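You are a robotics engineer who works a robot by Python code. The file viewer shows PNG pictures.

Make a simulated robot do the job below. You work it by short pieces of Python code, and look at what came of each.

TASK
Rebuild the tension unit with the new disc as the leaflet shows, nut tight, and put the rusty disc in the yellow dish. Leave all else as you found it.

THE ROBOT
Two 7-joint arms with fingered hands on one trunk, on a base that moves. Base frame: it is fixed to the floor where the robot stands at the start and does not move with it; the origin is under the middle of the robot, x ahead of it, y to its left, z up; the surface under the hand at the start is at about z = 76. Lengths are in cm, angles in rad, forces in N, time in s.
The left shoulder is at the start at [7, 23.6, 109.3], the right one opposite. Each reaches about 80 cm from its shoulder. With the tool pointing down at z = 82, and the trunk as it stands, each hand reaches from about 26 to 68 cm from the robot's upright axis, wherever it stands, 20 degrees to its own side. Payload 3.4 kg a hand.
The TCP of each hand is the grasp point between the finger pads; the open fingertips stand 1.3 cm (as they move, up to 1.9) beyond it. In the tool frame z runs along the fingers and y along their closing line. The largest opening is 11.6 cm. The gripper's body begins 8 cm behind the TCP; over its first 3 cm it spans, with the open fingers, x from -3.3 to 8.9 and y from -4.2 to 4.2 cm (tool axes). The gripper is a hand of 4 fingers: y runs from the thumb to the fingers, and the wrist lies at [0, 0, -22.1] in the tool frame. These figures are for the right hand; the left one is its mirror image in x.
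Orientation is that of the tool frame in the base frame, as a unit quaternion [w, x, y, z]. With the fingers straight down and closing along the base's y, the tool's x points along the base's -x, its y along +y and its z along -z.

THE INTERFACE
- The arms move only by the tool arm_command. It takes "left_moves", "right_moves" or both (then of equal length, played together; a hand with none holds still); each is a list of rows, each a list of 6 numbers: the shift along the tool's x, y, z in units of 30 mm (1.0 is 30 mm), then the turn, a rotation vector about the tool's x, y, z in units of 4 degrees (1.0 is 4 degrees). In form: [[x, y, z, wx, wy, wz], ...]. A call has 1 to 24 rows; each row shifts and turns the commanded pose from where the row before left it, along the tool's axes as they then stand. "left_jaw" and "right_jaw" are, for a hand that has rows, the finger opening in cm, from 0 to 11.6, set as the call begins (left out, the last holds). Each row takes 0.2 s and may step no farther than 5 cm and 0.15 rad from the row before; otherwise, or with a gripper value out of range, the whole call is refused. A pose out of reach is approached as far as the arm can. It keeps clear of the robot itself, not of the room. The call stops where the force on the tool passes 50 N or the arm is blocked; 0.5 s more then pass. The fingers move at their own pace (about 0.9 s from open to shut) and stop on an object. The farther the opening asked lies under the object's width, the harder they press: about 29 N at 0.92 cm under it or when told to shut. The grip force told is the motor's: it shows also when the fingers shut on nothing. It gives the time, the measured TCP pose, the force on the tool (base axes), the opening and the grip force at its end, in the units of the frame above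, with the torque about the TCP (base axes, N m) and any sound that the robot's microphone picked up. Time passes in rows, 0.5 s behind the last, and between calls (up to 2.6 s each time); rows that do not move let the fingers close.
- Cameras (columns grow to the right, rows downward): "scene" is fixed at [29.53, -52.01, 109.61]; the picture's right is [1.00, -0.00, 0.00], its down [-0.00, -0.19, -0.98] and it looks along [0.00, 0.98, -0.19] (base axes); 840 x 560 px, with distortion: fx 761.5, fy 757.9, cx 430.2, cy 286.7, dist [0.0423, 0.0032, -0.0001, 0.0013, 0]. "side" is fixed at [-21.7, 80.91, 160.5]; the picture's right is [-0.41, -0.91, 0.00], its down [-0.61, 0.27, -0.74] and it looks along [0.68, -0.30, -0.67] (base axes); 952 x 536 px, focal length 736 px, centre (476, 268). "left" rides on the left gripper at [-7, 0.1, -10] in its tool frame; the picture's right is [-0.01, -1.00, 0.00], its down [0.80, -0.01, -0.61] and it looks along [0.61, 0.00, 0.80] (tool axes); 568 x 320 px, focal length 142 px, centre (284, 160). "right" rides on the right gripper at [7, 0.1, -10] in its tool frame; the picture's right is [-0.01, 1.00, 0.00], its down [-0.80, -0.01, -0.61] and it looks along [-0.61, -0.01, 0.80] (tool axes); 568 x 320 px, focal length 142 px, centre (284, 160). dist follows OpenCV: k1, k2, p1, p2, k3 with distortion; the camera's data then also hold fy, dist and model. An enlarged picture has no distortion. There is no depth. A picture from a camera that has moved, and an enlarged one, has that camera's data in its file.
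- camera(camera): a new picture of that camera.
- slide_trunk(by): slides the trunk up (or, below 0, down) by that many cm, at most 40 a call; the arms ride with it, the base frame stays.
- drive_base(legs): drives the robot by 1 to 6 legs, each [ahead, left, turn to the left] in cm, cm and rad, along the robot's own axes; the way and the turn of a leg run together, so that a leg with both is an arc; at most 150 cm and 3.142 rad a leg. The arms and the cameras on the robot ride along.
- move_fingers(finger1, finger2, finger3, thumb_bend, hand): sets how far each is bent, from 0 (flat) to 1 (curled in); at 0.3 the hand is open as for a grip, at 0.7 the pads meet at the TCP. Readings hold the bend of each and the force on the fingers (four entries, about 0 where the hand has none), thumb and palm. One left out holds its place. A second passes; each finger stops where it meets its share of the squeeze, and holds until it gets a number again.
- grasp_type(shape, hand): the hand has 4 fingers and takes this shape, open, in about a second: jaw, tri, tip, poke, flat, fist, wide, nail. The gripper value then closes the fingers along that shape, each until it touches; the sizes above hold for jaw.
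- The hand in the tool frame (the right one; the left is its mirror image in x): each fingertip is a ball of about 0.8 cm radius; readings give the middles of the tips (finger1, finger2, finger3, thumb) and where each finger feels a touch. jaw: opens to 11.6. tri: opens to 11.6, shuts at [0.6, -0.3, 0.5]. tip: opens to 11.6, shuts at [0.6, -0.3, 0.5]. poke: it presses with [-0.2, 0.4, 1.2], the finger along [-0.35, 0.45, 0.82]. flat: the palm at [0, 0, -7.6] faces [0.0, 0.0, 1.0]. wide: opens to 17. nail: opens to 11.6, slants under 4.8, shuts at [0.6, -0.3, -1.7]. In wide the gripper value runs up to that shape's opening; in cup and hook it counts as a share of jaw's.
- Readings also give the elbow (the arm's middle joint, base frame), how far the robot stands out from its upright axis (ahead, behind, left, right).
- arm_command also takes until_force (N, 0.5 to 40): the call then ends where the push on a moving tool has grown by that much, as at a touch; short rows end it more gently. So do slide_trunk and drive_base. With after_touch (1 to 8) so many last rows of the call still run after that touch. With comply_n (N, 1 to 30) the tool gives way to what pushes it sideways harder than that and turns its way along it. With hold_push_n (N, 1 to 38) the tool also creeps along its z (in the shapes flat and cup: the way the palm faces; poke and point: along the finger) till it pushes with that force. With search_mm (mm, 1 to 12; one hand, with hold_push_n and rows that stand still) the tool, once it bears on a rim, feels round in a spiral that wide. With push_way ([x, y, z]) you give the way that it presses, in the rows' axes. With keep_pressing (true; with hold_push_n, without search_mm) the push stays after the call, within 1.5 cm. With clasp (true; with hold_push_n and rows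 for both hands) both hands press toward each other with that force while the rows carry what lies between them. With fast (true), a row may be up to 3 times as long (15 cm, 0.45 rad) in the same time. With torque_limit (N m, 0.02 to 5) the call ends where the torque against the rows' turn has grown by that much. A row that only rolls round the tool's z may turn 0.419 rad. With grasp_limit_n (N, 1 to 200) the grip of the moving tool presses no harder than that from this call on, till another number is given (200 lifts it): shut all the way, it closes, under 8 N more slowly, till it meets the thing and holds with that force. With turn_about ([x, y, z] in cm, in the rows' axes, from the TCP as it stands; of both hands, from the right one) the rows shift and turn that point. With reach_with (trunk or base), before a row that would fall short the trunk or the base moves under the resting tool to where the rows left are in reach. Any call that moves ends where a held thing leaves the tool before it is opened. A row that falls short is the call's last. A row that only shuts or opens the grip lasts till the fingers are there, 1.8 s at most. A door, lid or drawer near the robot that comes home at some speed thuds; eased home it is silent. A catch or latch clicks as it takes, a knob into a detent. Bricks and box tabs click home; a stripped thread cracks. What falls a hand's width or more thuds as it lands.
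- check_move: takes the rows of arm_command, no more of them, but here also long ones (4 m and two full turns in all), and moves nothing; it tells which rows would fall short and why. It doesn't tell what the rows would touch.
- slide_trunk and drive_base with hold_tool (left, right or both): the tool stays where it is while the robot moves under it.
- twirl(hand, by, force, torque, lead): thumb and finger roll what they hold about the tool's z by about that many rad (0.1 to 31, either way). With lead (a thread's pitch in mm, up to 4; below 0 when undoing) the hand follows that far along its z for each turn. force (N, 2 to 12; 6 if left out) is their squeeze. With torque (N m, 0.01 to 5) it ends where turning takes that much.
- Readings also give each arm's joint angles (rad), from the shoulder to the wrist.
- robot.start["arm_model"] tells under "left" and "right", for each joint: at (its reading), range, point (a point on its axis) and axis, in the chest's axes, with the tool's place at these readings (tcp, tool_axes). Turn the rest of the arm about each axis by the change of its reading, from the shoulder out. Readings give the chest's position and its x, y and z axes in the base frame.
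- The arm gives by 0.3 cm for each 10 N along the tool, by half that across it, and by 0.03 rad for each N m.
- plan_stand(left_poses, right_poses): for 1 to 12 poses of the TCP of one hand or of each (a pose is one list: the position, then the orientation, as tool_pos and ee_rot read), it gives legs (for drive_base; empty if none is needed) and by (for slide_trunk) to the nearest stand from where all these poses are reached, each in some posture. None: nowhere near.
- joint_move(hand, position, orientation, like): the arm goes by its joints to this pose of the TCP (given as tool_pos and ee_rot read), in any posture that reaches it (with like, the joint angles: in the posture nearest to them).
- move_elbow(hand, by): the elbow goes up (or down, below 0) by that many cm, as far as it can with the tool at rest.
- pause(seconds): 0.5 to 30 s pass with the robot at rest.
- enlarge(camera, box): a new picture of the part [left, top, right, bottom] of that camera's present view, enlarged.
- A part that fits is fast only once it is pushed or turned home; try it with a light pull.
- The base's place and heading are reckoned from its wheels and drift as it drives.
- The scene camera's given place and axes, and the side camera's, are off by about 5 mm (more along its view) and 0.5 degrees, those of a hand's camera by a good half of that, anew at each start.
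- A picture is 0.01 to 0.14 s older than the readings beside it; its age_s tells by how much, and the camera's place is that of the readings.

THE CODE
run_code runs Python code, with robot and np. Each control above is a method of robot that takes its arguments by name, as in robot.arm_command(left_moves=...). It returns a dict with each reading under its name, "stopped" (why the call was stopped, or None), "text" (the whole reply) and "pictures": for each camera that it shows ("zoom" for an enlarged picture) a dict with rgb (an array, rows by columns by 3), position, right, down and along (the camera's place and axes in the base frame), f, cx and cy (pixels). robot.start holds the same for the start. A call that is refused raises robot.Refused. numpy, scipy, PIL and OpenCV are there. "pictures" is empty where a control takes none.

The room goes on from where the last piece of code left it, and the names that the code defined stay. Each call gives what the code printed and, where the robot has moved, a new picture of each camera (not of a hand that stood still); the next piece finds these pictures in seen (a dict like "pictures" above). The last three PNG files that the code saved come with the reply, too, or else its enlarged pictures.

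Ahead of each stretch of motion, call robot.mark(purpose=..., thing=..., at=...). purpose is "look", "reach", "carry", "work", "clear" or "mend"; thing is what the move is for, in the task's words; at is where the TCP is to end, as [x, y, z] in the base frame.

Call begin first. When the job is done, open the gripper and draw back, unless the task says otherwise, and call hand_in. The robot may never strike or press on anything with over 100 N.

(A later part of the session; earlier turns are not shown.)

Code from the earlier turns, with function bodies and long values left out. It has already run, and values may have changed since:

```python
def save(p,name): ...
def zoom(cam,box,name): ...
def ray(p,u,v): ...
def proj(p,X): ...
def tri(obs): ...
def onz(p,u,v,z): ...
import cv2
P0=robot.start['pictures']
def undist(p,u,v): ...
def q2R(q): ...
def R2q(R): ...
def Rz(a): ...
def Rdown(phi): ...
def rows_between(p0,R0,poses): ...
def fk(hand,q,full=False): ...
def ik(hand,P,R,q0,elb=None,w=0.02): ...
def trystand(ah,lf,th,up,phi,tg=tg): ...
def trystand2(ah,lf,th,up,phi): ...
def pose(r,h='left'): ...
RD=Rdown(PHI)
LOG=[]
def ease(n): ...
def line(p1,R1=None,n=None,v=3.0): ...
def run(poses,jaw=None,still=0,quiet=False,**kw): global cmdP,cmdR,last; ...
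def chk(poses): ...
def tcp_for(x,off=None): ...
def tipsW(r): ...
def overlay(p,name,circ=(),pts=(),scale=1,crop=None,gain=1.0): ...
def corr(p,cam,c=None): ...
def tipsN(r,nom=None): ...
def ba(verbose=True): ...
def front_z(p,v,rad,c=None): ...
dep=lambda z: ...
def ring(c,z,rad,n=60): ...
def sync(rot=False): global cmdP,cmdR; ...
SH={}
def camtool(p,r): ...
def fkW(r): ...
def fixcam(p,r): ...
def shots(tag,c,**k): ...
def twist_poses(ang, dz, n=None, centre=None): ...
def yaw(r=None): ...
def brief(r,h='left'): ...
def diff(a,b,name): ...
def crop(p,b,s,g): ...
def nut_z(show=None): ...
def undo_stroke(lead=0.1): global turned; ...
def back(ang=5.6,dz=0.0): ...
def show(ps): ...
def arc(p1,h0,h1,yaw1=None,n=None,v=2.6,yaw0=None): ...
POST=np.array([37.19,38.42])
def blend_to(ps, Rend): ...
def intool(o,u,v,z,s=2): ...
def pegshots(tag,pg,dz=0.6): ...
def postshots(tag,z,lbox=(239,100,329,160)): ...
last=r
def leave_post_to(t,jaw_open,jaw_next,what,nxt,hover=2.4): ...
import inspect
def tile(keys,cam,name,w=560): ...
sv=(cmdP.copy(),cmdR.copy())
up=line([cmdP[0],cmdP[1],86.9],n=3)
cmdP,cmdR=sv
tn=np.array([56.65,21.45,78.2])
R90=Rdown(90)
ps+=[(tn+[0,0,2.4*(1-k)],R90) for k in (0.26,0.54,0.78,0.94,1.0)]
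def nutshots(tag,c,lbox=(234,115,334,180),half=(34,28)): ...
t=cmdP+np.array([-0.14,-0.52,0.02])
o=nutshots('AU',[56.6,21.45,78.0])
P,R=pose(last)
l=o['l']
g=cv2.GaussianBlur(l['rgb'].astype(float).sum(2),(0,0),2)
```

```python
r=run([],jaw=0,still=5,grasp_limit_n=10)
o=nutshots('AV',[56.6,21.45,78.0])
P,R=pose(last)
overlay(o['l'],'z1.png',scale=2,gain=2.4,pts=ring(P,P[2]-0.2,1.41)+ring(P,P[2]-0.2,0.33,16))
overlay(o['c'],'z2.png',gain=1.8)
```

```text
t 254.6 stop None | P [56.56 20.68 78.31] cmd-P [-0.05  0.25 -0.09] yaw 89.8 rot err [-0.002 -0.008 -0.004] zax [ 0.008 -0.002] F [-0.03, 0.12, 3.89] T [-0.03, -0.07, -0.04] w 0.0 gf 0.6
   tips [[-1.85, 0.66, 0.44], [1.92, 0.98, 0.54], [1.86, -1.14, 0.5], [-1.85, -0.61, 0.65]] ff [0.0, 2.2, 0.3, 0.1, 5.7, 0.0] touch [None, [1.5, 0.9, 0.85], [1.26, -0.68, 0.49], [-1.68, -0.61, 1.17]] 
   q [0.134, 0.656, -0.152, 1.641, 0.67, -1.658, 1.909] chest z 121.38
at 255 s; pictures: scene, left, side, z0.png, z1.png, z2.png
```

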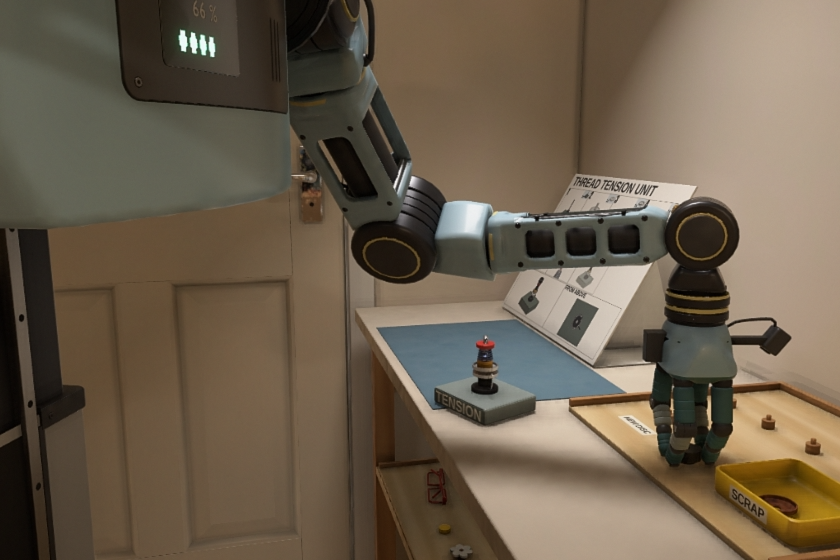

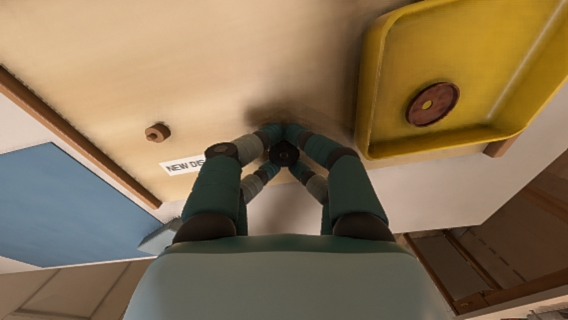

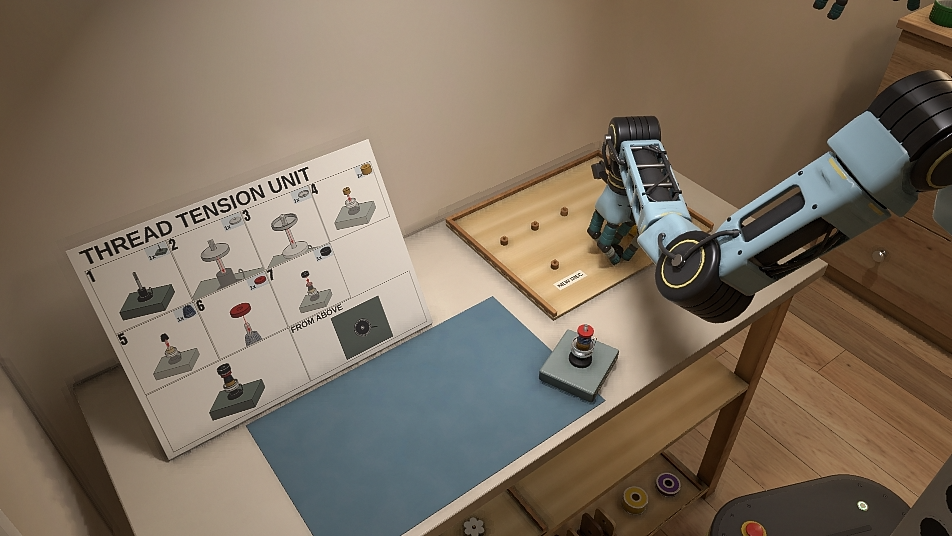

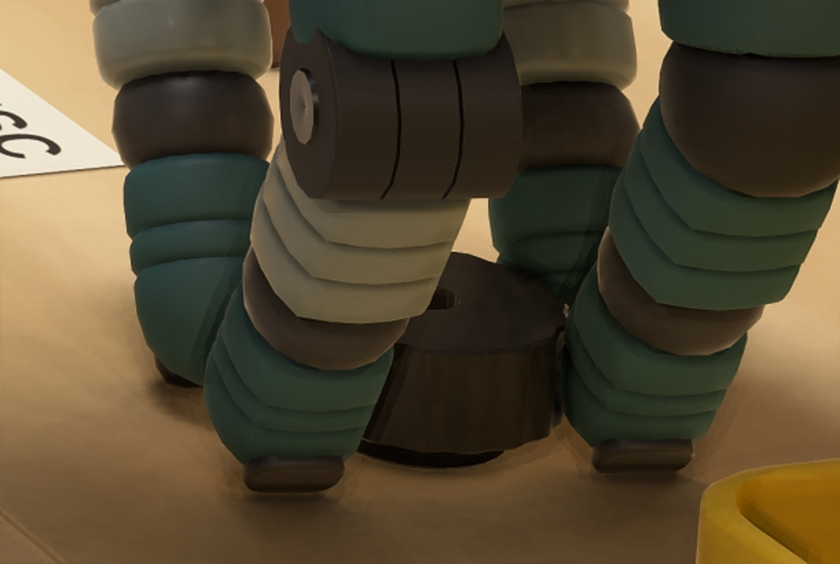

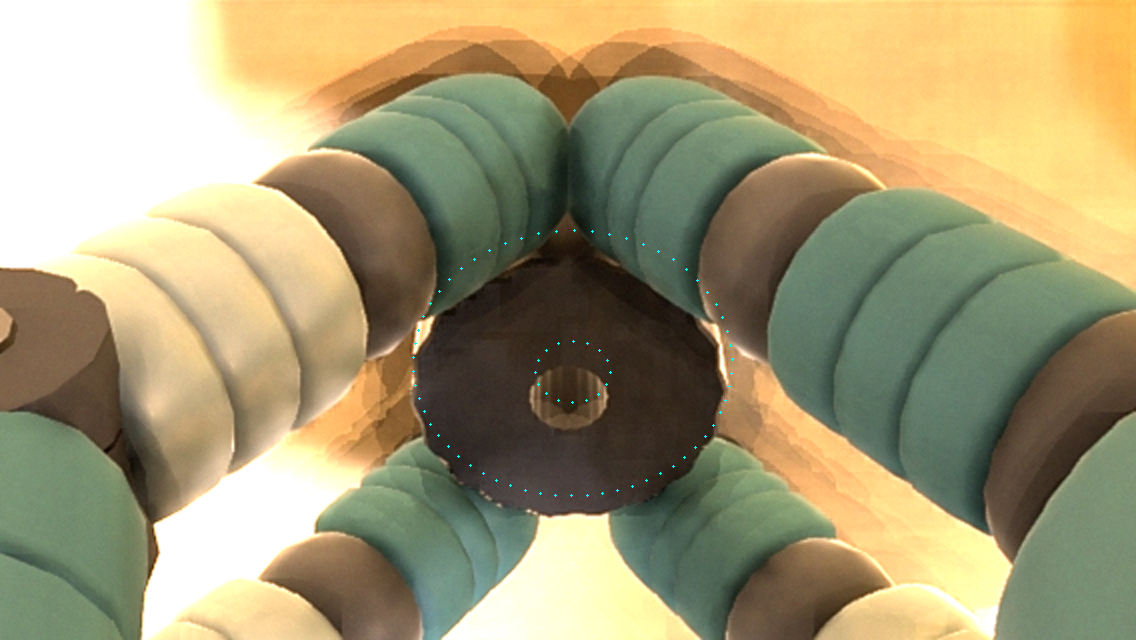

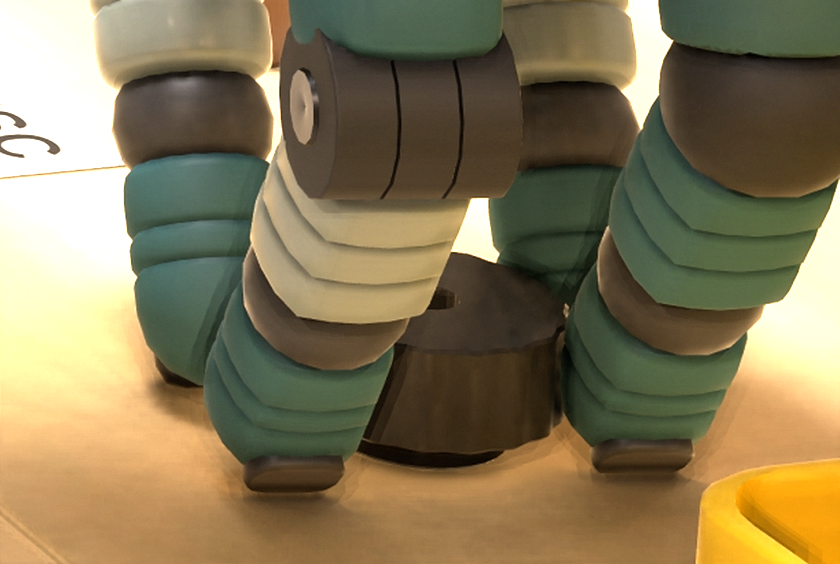

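```python
r=robot.camera(camera='left'); brief(r); print(r['left_bend'])
for rr in LOG:
    if 14<rr['clock']<88: print(rr['clock'],rr['left_grip_width'],rr['left_grip_force'],[t[1] for t in rr['left_fingertips']],rr['left_finger forces'],rr['left_tool_pos'][2],rr['left_wrist_torque'][2])
```

```text
Traceback (most recent call last):
  File "code97", line 1, in <module>
    r=robot.camera(camera='left'); brief(r); print(r['left_bend'])
                                   ~~~~~^^^
  File "code26", line 12, in brief
    p,R=pose(r,h); e=Rot.from_matrix(R@cmdR.T).as_rotvec()
        ~~~~^^^^^
  File "code14", line 2, in pose
    def pose(r,h='left'): return np.array(r[h+'_tool_pos'],float),q2R(r[h+'_ee_rot'])
                                          ~^^^^^^^^^^^^^^^
KeyError: 'left_tool_pos'
at 255 s; pictures: none, as the robot has not moved
```

```python
print(r['text'])
for rr in LOG:
    if 14<rr['clock']<88: print(rr['clock'],rr['left_grip_width'],rr['left_grip_force'],[t[1] for t in rr['left_fingertips']],rr['left_finger forces'],rr['left_tool_pos'][2],rr['left_wrist_torque'][2])
o=nutshots('AV2',[56.6,21.45,78.0])
P,R=pose(last)
overlay(o['l'],'z1.png',scale=2,gain=2.4,pts=ring(P,P[2]-0.2,1.41)+ring(P,P[2]-0.2,0.33,16))
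r2=robot.check_move(left_moves=[[0,0,-0.3,0,0,0]]); print(r2['text'])
```

```text
taken
14.6 0.0 6.9 [0.74, 0.62, -0.62, -0.58] [6.8, 0.1, 7.6, 0.0, 6.6, 0.0] 85.71 0.01
16.5 0.02 6.6 [0.74, 0.64, -0.62, -0.62] [0.0, 0.0, 8.4, 0.0, 0.0, 0.1] 85.74 -0.03
18.7 0.0 9.8 [0.74, 0.54, -0.48, -0.51] [0.1, 0.0, 11.3, 0.0, 0.1, 0.0] 85.82 -0.04
24.1 3.01 0.0 [2.25, 2.18, -2.26, -2.24] [0.1, 0.1, 0.1, 0.0, 0.0, 0.0] 85.85 0.01
30.1 0.09 9.9 [0.5, 0.69, -0.67, -0.6] [0.1, 8.1, 8.6, 0.0, 0.0, 0.0] 85.83 -0.02
34.9 2.95 0.0 [2.38, 2.37, -2.38, -2.17] [0.0, 0.0, 0.0, 0.0, 0.0, 0.1] 85.93 0.04
40.2 0.0 9.9 [0.68, 0.61, -0.6, -0.51] [0.0, 9.8, 9.8, 0.1, 0.0, 0.1] 85.92 -0.03
45.1 2.95 0.1 [2.34, 2.31, -2.28, -2.37] [0.0, 0.1, 0.1, 0.0, 0.0, 0.1] 86.06 0.04
50.5 0.0 9.8 [0.55, 0.78, -0.63, -0.48] [12.2, 9.4, 10.0, 0.0, 0.0, 0.0] 86.09 -0.03
55.3 2.97 0.2 [2.23, 2.3, -2.34, -2.26] [0.0, 0.0, 0.0, 0.0, 0.0, 0.0] 86.06 -0.01
61.5 0.23 9.8 [0.61, 0.61, -0.6, -0.59] [10.9, 8.4, 9.0, 0.0, 0.1, 0.0] 86.1 -0.01
67.2 2.93 0.1 [2.31, 2.32, -2.31, -2.12] [0.0, 0.1, 0.0, 0.1, 0.0, 0.1] 86.23 -0.02
72.7 0.0 10.2 [0.71, 0.82, -0.45, -0.45] [0.1, 7.6, 9.3, 0.1, 0.1, 0.0] 86.35 -0.05
77.6 3.04 0.0 [2.24, 2.34, -2.3, -2.21] [0.0, 0.0, 0.1, 0.0, 0.0, 0.0] 86.32 0.01
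79.3 0.39 7.4 [0.74, 0.82, -0.91, -0.92] [2.9, 2.1, 2.9, 0.1, 1.9, 0.0] 86.56 -0.02
81.2 0.14 9.9 [0.59, 0.53, -0.5, -0.58] [0.0, 0.0, 0.0, 0.0, 0.0, 0.0] 88.49 -0.02
84.1 0.13 9.9 [0.59, 0.53, -0.5, -0.58] [0.0, 0.0, 0.1, 0.0, 0.0, 0.0] 79.24 -0.01
85.5 0.13 9.9 [0.59, 0.53, -0.5, -0.58] [0.0, 0.0, 0.0, 0.0, 0.0, 0.1] 78.13 -0.01
86.8 0.13 10.2 [0.59, 0.53, -0.5, -0.58] [0.1, 0.0, 0.1, 0.1, 0.1, 0.0] 78.15 0.0
every row is in reach
left fingertips at the last pose, as now bent (base frame): [[58.3, 21.6, 78.5], [54.5, 21.8, 78.5], [54.5, 19.6, 78.5], [58.2, 20.1, 78.4]]
at 255 s; pictures: scene, side, z0.png, z1.png
```

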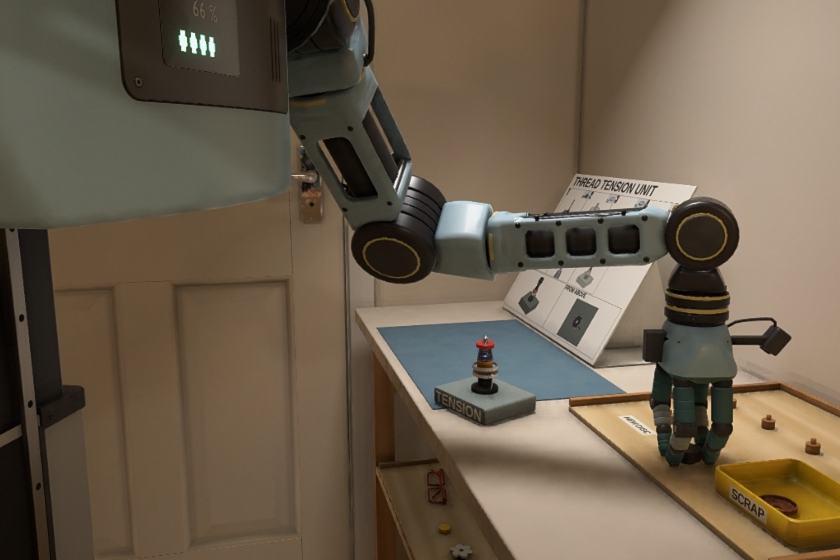

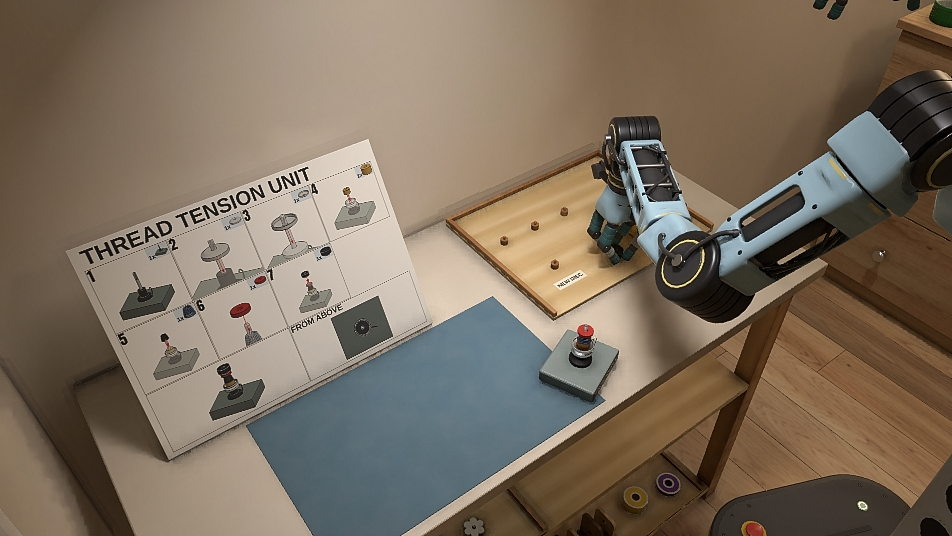

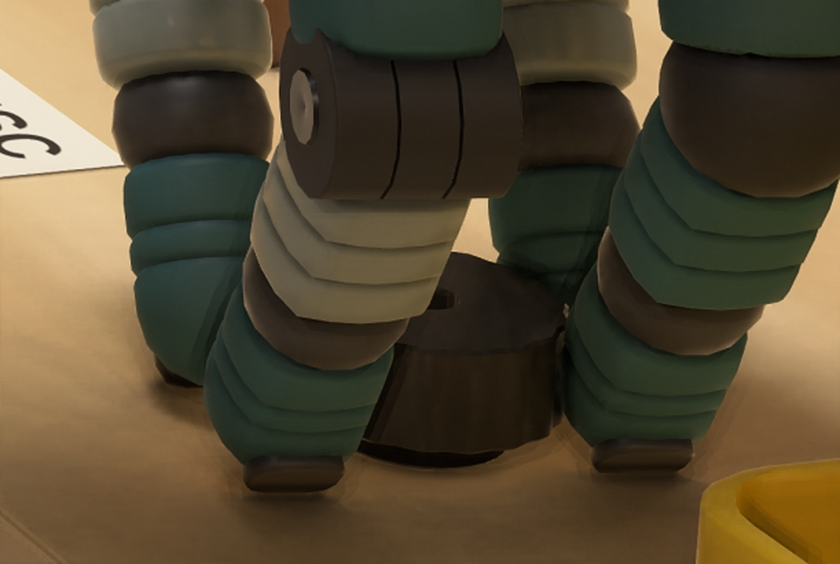

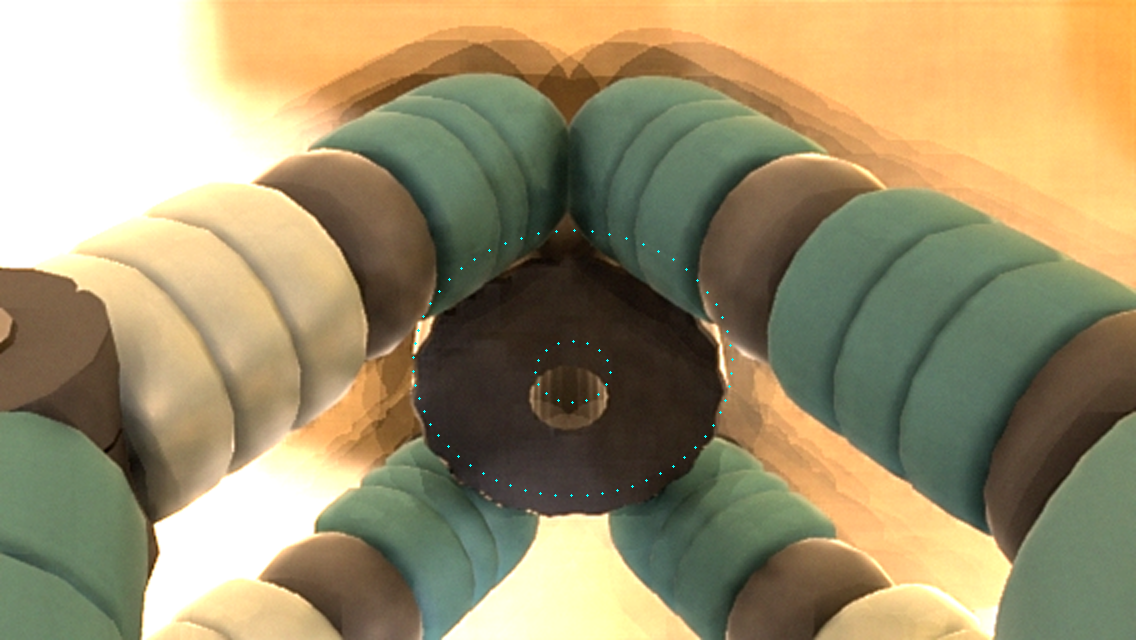

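```python
r=run([(cmdP+[0,0,0.1],R90)],jaw=0,still=5,grasp_limit_n=10)
o=nutshots('AW',[56.6,21.45,78.0])
P,R=pose(last)
overlay(o['l'],'z1.png',scale=2,gain=2.4,pts=ring(P,P[2]-0.2,1.41)+ring(P,P[2]-0.2,0.33,16))
overlay(o['c'],'z2.png',gain=1.8)
```

```text
t 255.9 stop None | P [56.53 20.75 78.23] cmd-P [-0.02  0.18  0.09] yaw 89.9 rot err [-0.002 -0.002 -0.002] zax [ 0.002 -0.002] F [-0.03, 0.43, 1.11] T [0.02, 0.02, -0.02] w 0.0 gf 9.6
   tips [[-1.97, 0.62, 0.52], [1.93, 0.52, 0.31], [1.97, -0.65, 0.33], [-1.93, -0.54, 0.4]] ff [0.0, 0.0, 0.0, 0.1, 0.0, 0.0] touch None 
   q [0.134, 0.658, -0.152, 1.639, 0.67, -1.66, 1.909] chest z 121.21
at 256 s; pictures: scene, side, z0.png, z1.png, z2.png
```

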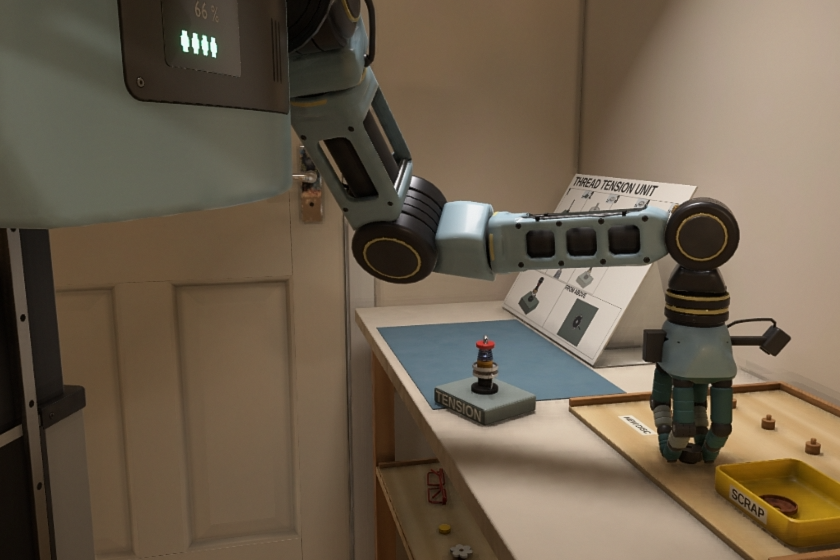

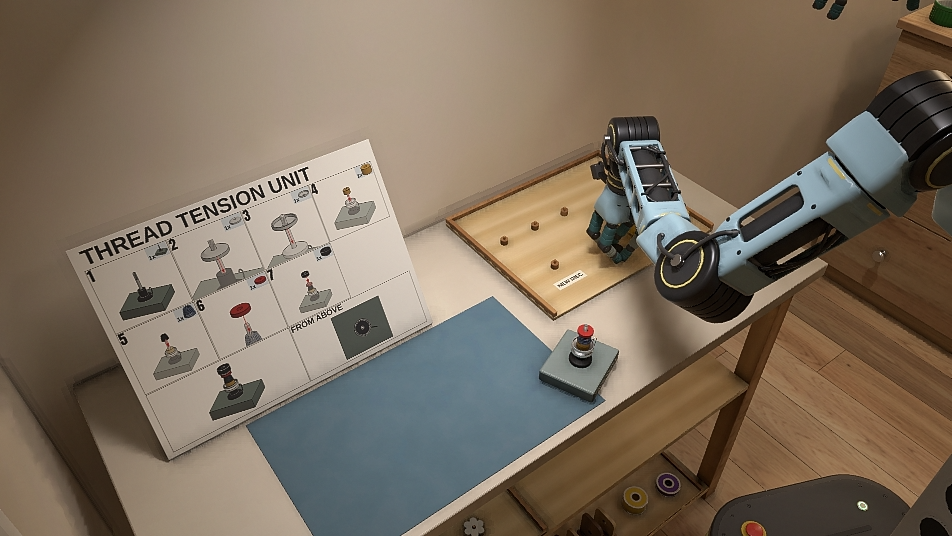

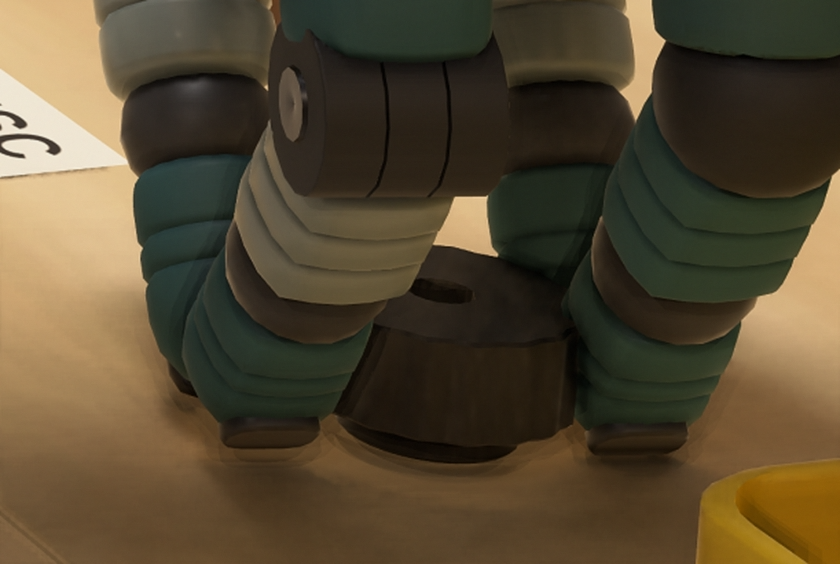

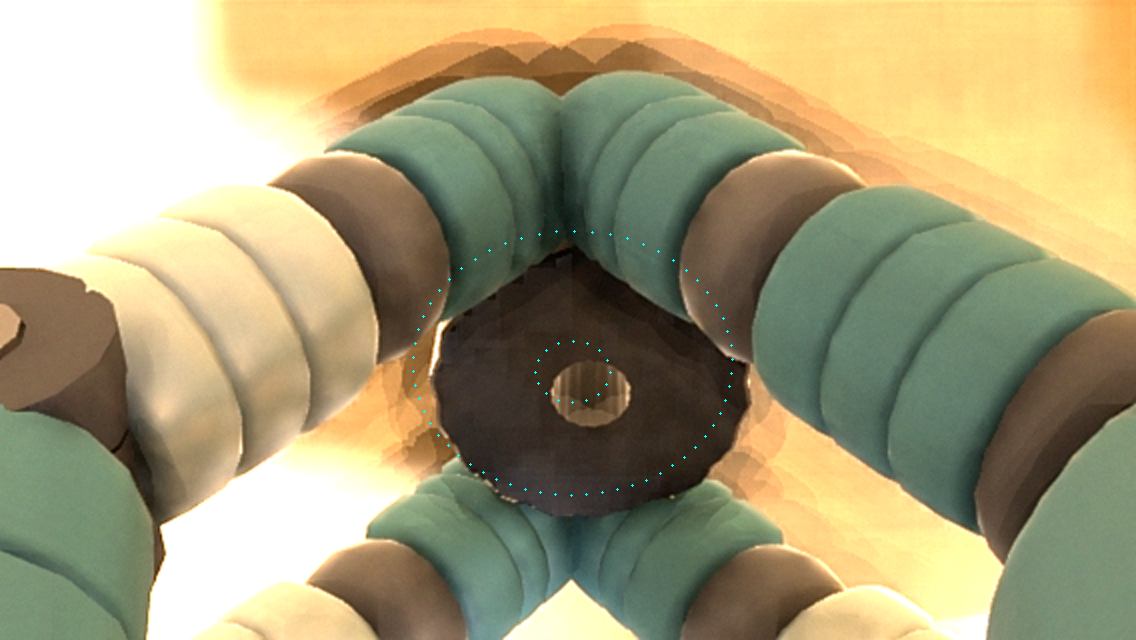

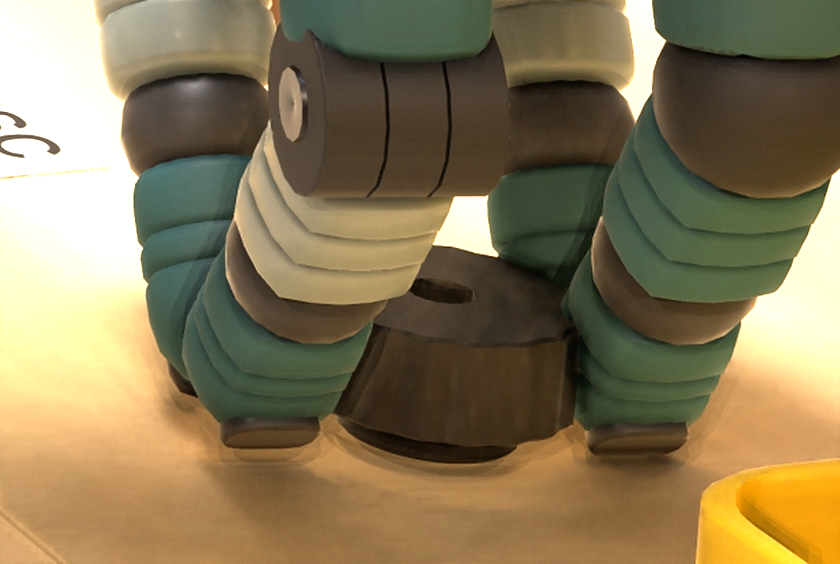

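```python
robot.mark(purpose="carry",thing="nut",at=[37.22,38.4,86.55])
r=run([(cmdP+[0,0,0.3],R90),(cmdP+[0,0,0.9],R90),(cmdP+[0,0,1.3],R90)])
o=nutshots('AX',[56.6,21.45,78.8])
P,R=pose(last)
overlay(o['l'],'z1.png',scale=2,gain=2.4,pts=ring(P,P[2]-0.2,1.41)+ring(P,P[2]-0.2,0.33,16))
overlay(o['c'],'z2.png',gain=1.8)
o['s']=zoom('side',[590,220,640,265],'z3.png')
```

```text
t 257.0 stop None | P [56.47 20.93 79.4 ] cmd-P [0.04 0.   0.22] yaw 89.9 rot err [-0.002  0.    -0.002] zax [-0.    -0.002] F [-0.1, 0.4, 0.6] T [-0.02, 0.01, 0.0] w 0.0 gf 10.0
   tips [[-1.97, 0.62, 0.52], [1.93, 0.52, 0.31], [1.97, -0.65, 0.33], [-1.93, -0.54, 0.4]] ff [0.1, 0.0, 0.1, 0.0, 0.0, 0.0] touch None 
   q [0.138, 0.667, -0.14, 1.67, 0.682, -1.696, 1.918] chest z 121.21
at 257 s; pictures: scene, left, side, z1.png, z2.png, z3.png
```

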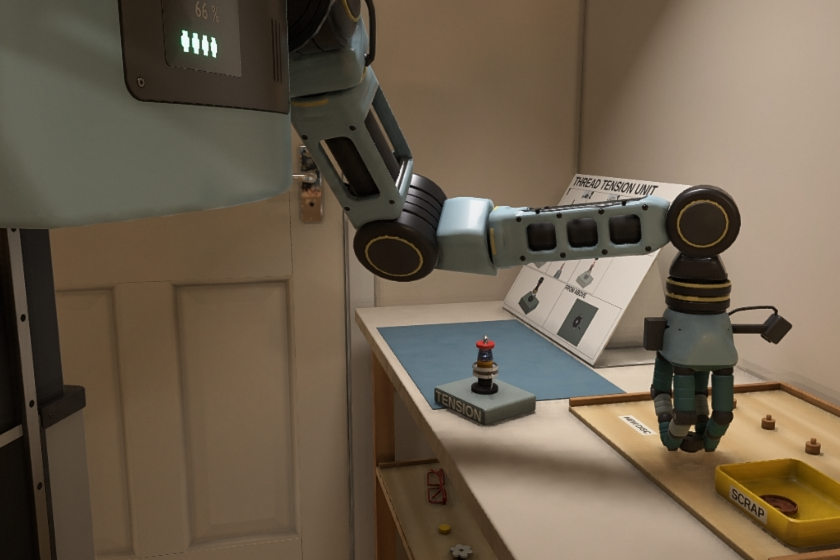

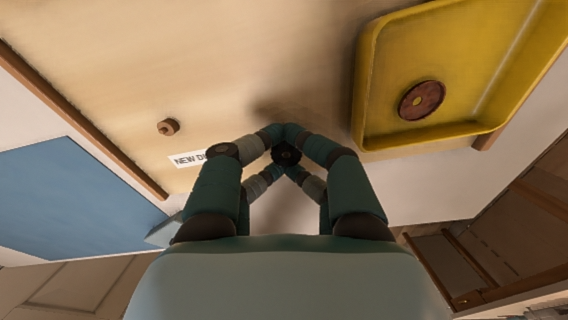

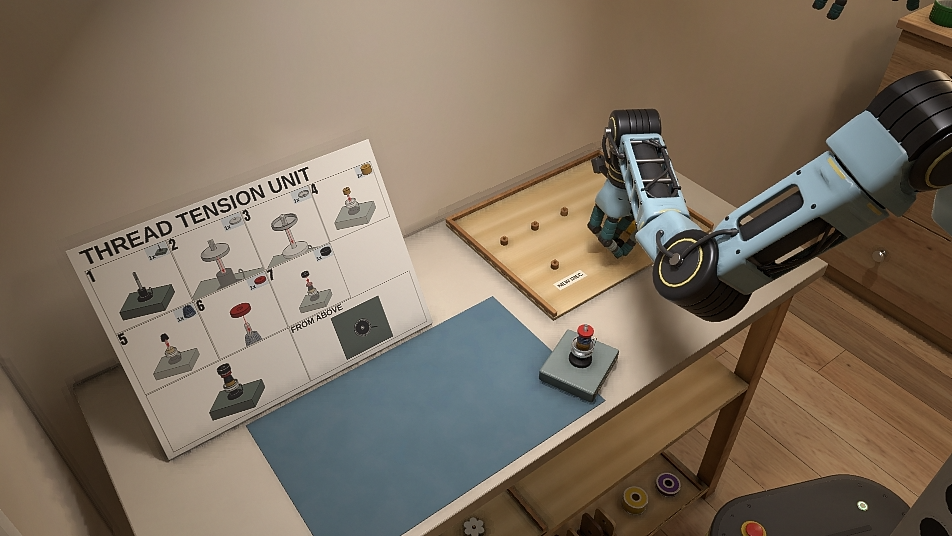

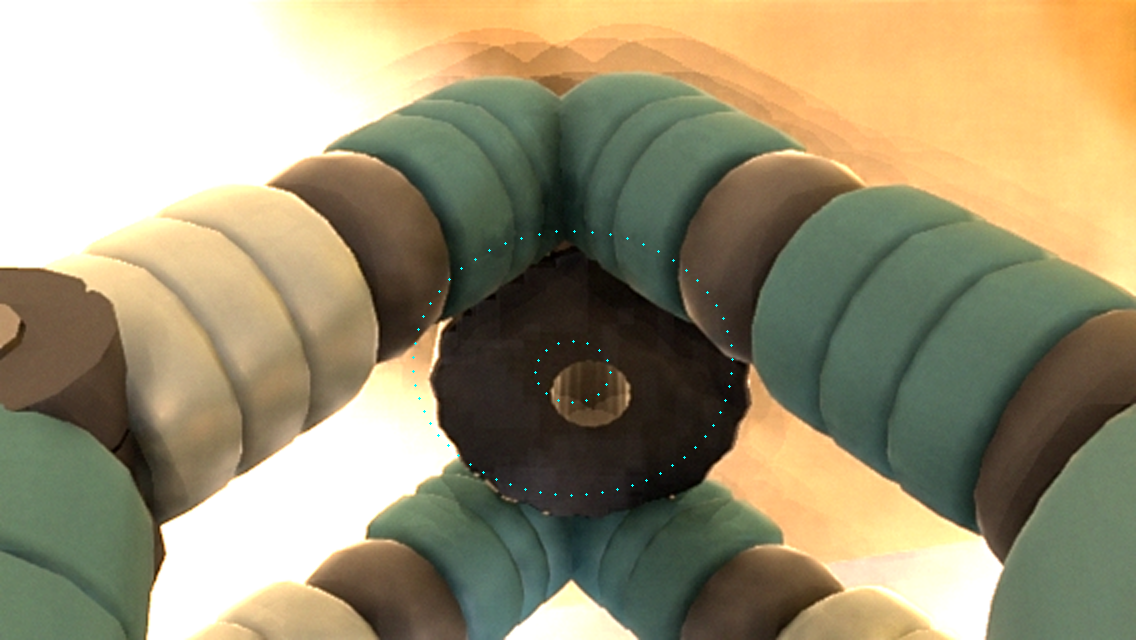

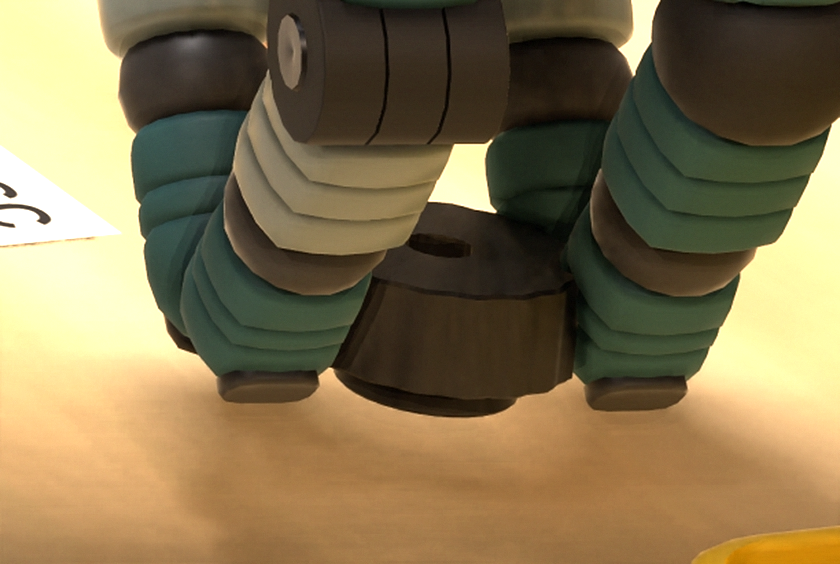

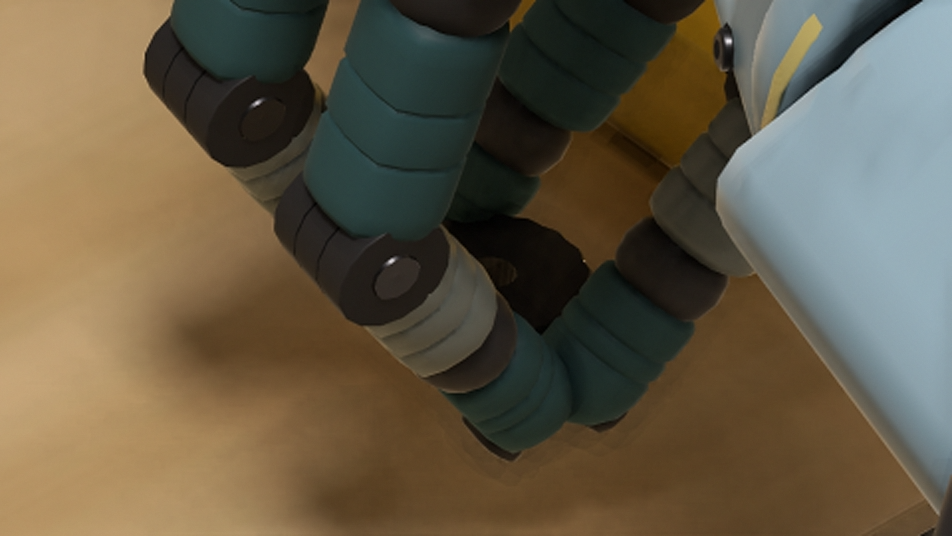

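```python
R85=Rdown(85)
tgt=np.array([37.42,38.56,87.75])
ps=blend_to(arc(tgt,8,4.5,yaw1=85,v=2.4),R85)
show(ps)
r=run(ps)
def nutpost(tag,z=86.2):
    o={'state':last}
    o['l']=fixcam(zoom('left',[234,100,334,180],'z0.png'),last); overlay(o['l'],'z1.png',scale=2,gain=2.2)
    u,v=proj(corr(P0['scene'],'scene'),[POST[0],POST[1],z])
    o['c']=zoom('scene',[int(u-28),int(v-22),int(u+28),int(v+22)],'z0.png')
    overlay(corr(o['c'],'scene'),'z2.png',pts=[np.array([POST[0],POST[1],h]) for h in np.arange(80,89,0.2)],gain=2.2)
    SH[tag]=o; return o
o=nutpost('AY')
```

```text
[[56.4, 21.0, 80.4], [56.0, 21.4, 81.8], [55.0, 22.3, 83.4], [53.4, 23.8, 85.0], [51.4, 25.6, 86.4], [49.1, 27.7, 87.5], [46.7, 30.0, 88.4], [44.3, 32.2, 89.1], [42.1, 34.2, 89.4], [40.2, 36.0, 89.5], [38.6, 37.5, 89.2], [37.6, 38.4, 88.5], [37.4, 38.6, 87.8]]
t 260.1 stop None | P [37.38 38.33 87.72] cmd-P [0.04 0.23 0.03] yaw 85.1 rot err [-0.004  0.     0.001] zax [-0.    -0.004] F [-1.0, -0.5, -0.3] T [-0.02, 0.02, 0.03] w 0.0 gf 9.5
   tips [[-1.97, 0.62, 0.52], [1.93, 0.52, 0.31], [1.97, -0.65, 0.33], [-1.93, -0.54, 0.4]] ff [0.0, 0.1, 0.0, 0.0, 0.0, 0.0] touch None 
   q [-0.866, 0.63, 0.934, 2.152, 1.019, -1.737, 1.438] chest z 121.18
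at 260 s; pictures: scene, left, side, z1.png, z0.png, z2.png
```

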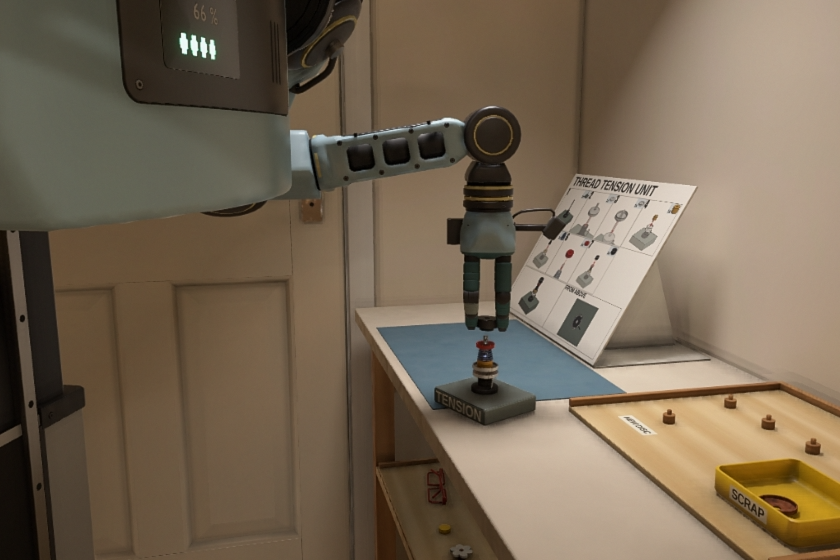

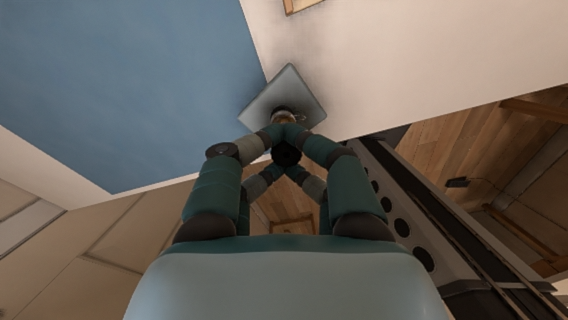

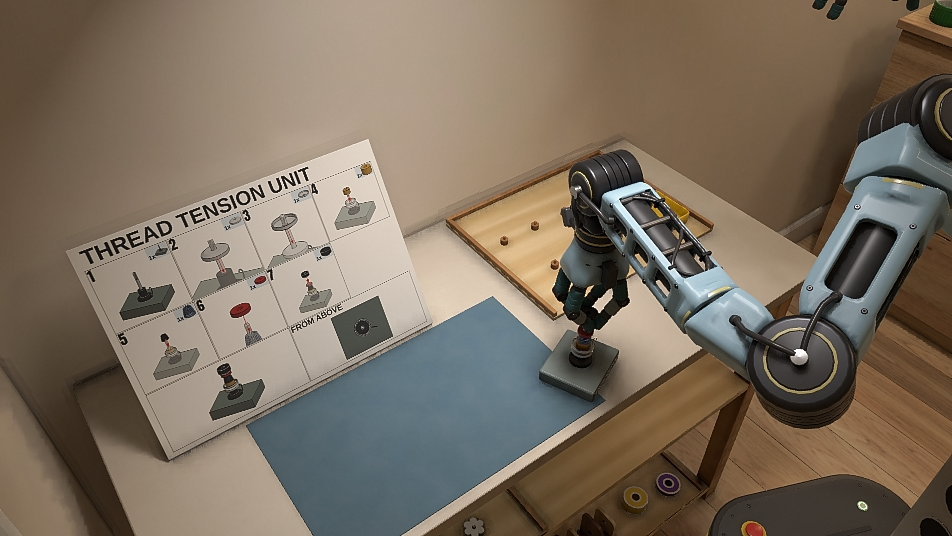

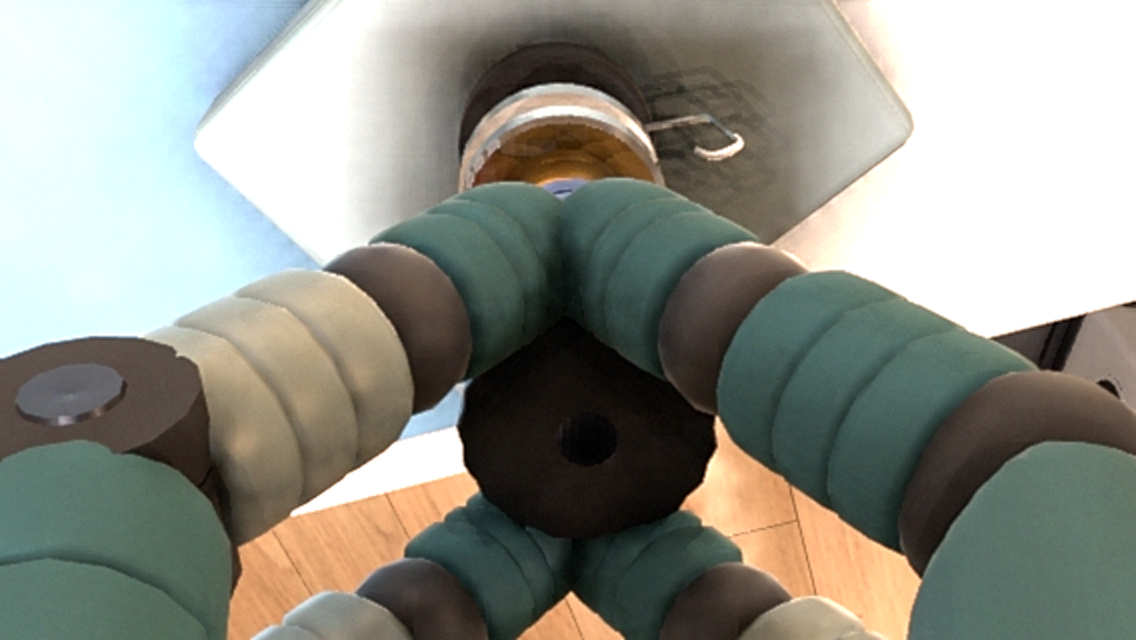

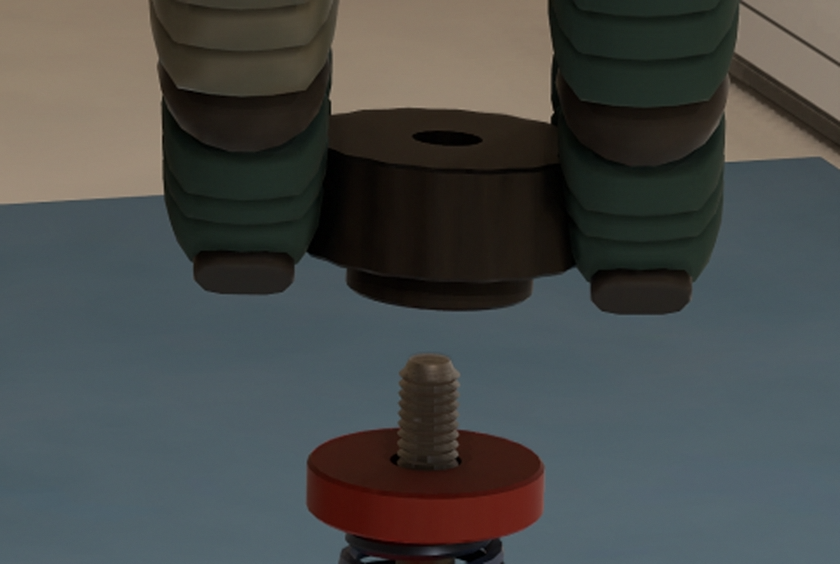

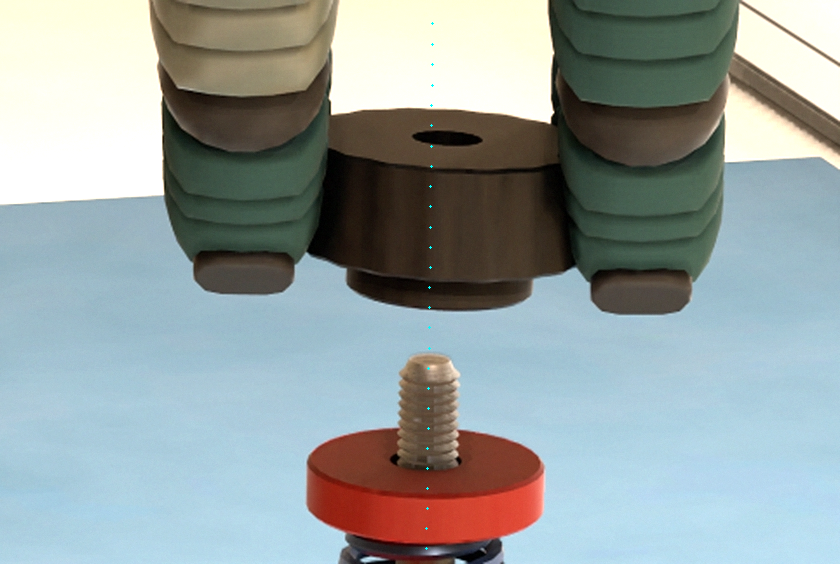

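```python
o=SH['AY']; l=o['l']; cs=corr(o['c'],'scene'); P,R=pose(o['state'])
Xt,res=tri([(l,588/2,439/2),(cs,447,138)]); print('nut top',Xt,res,'tool',R.T@(Xt-P))
lz=fixcam(zoom('left',[264,100,304,130],'z0.png'),last)
overlay(lz,'z1.png',pts=ring(POST,81.75,1.6)+ring(POST,81.75,1.45),scale=2,gain=1.3)
sz=zoom('side',[560,305,610,375],'z0.png'); ss=corr(sz,'side')
overlay(ss,'z2.png',pts=ring(POST,84.46,1.135)+ring(POST,81.75,1.6)+ring(Xt,Xt[2],1.41)+ring(Xt,Xt[2],0.33,16),gain=2.0,scale=2)
overlay(l,'z3.png',pts=ring(Xt,Xt[2],1.41)+ring(Xt,Xt[2],0.33,16)+ring(POST,81.75,1.6),scale=2,gain=3)
```

```text
nut top [37.312 38.162 87.744] [0. 0.] tool [ 0.054 -0.173 -0.024]
at 260 s; pictures: z0.png, z2.png, z3.png
```

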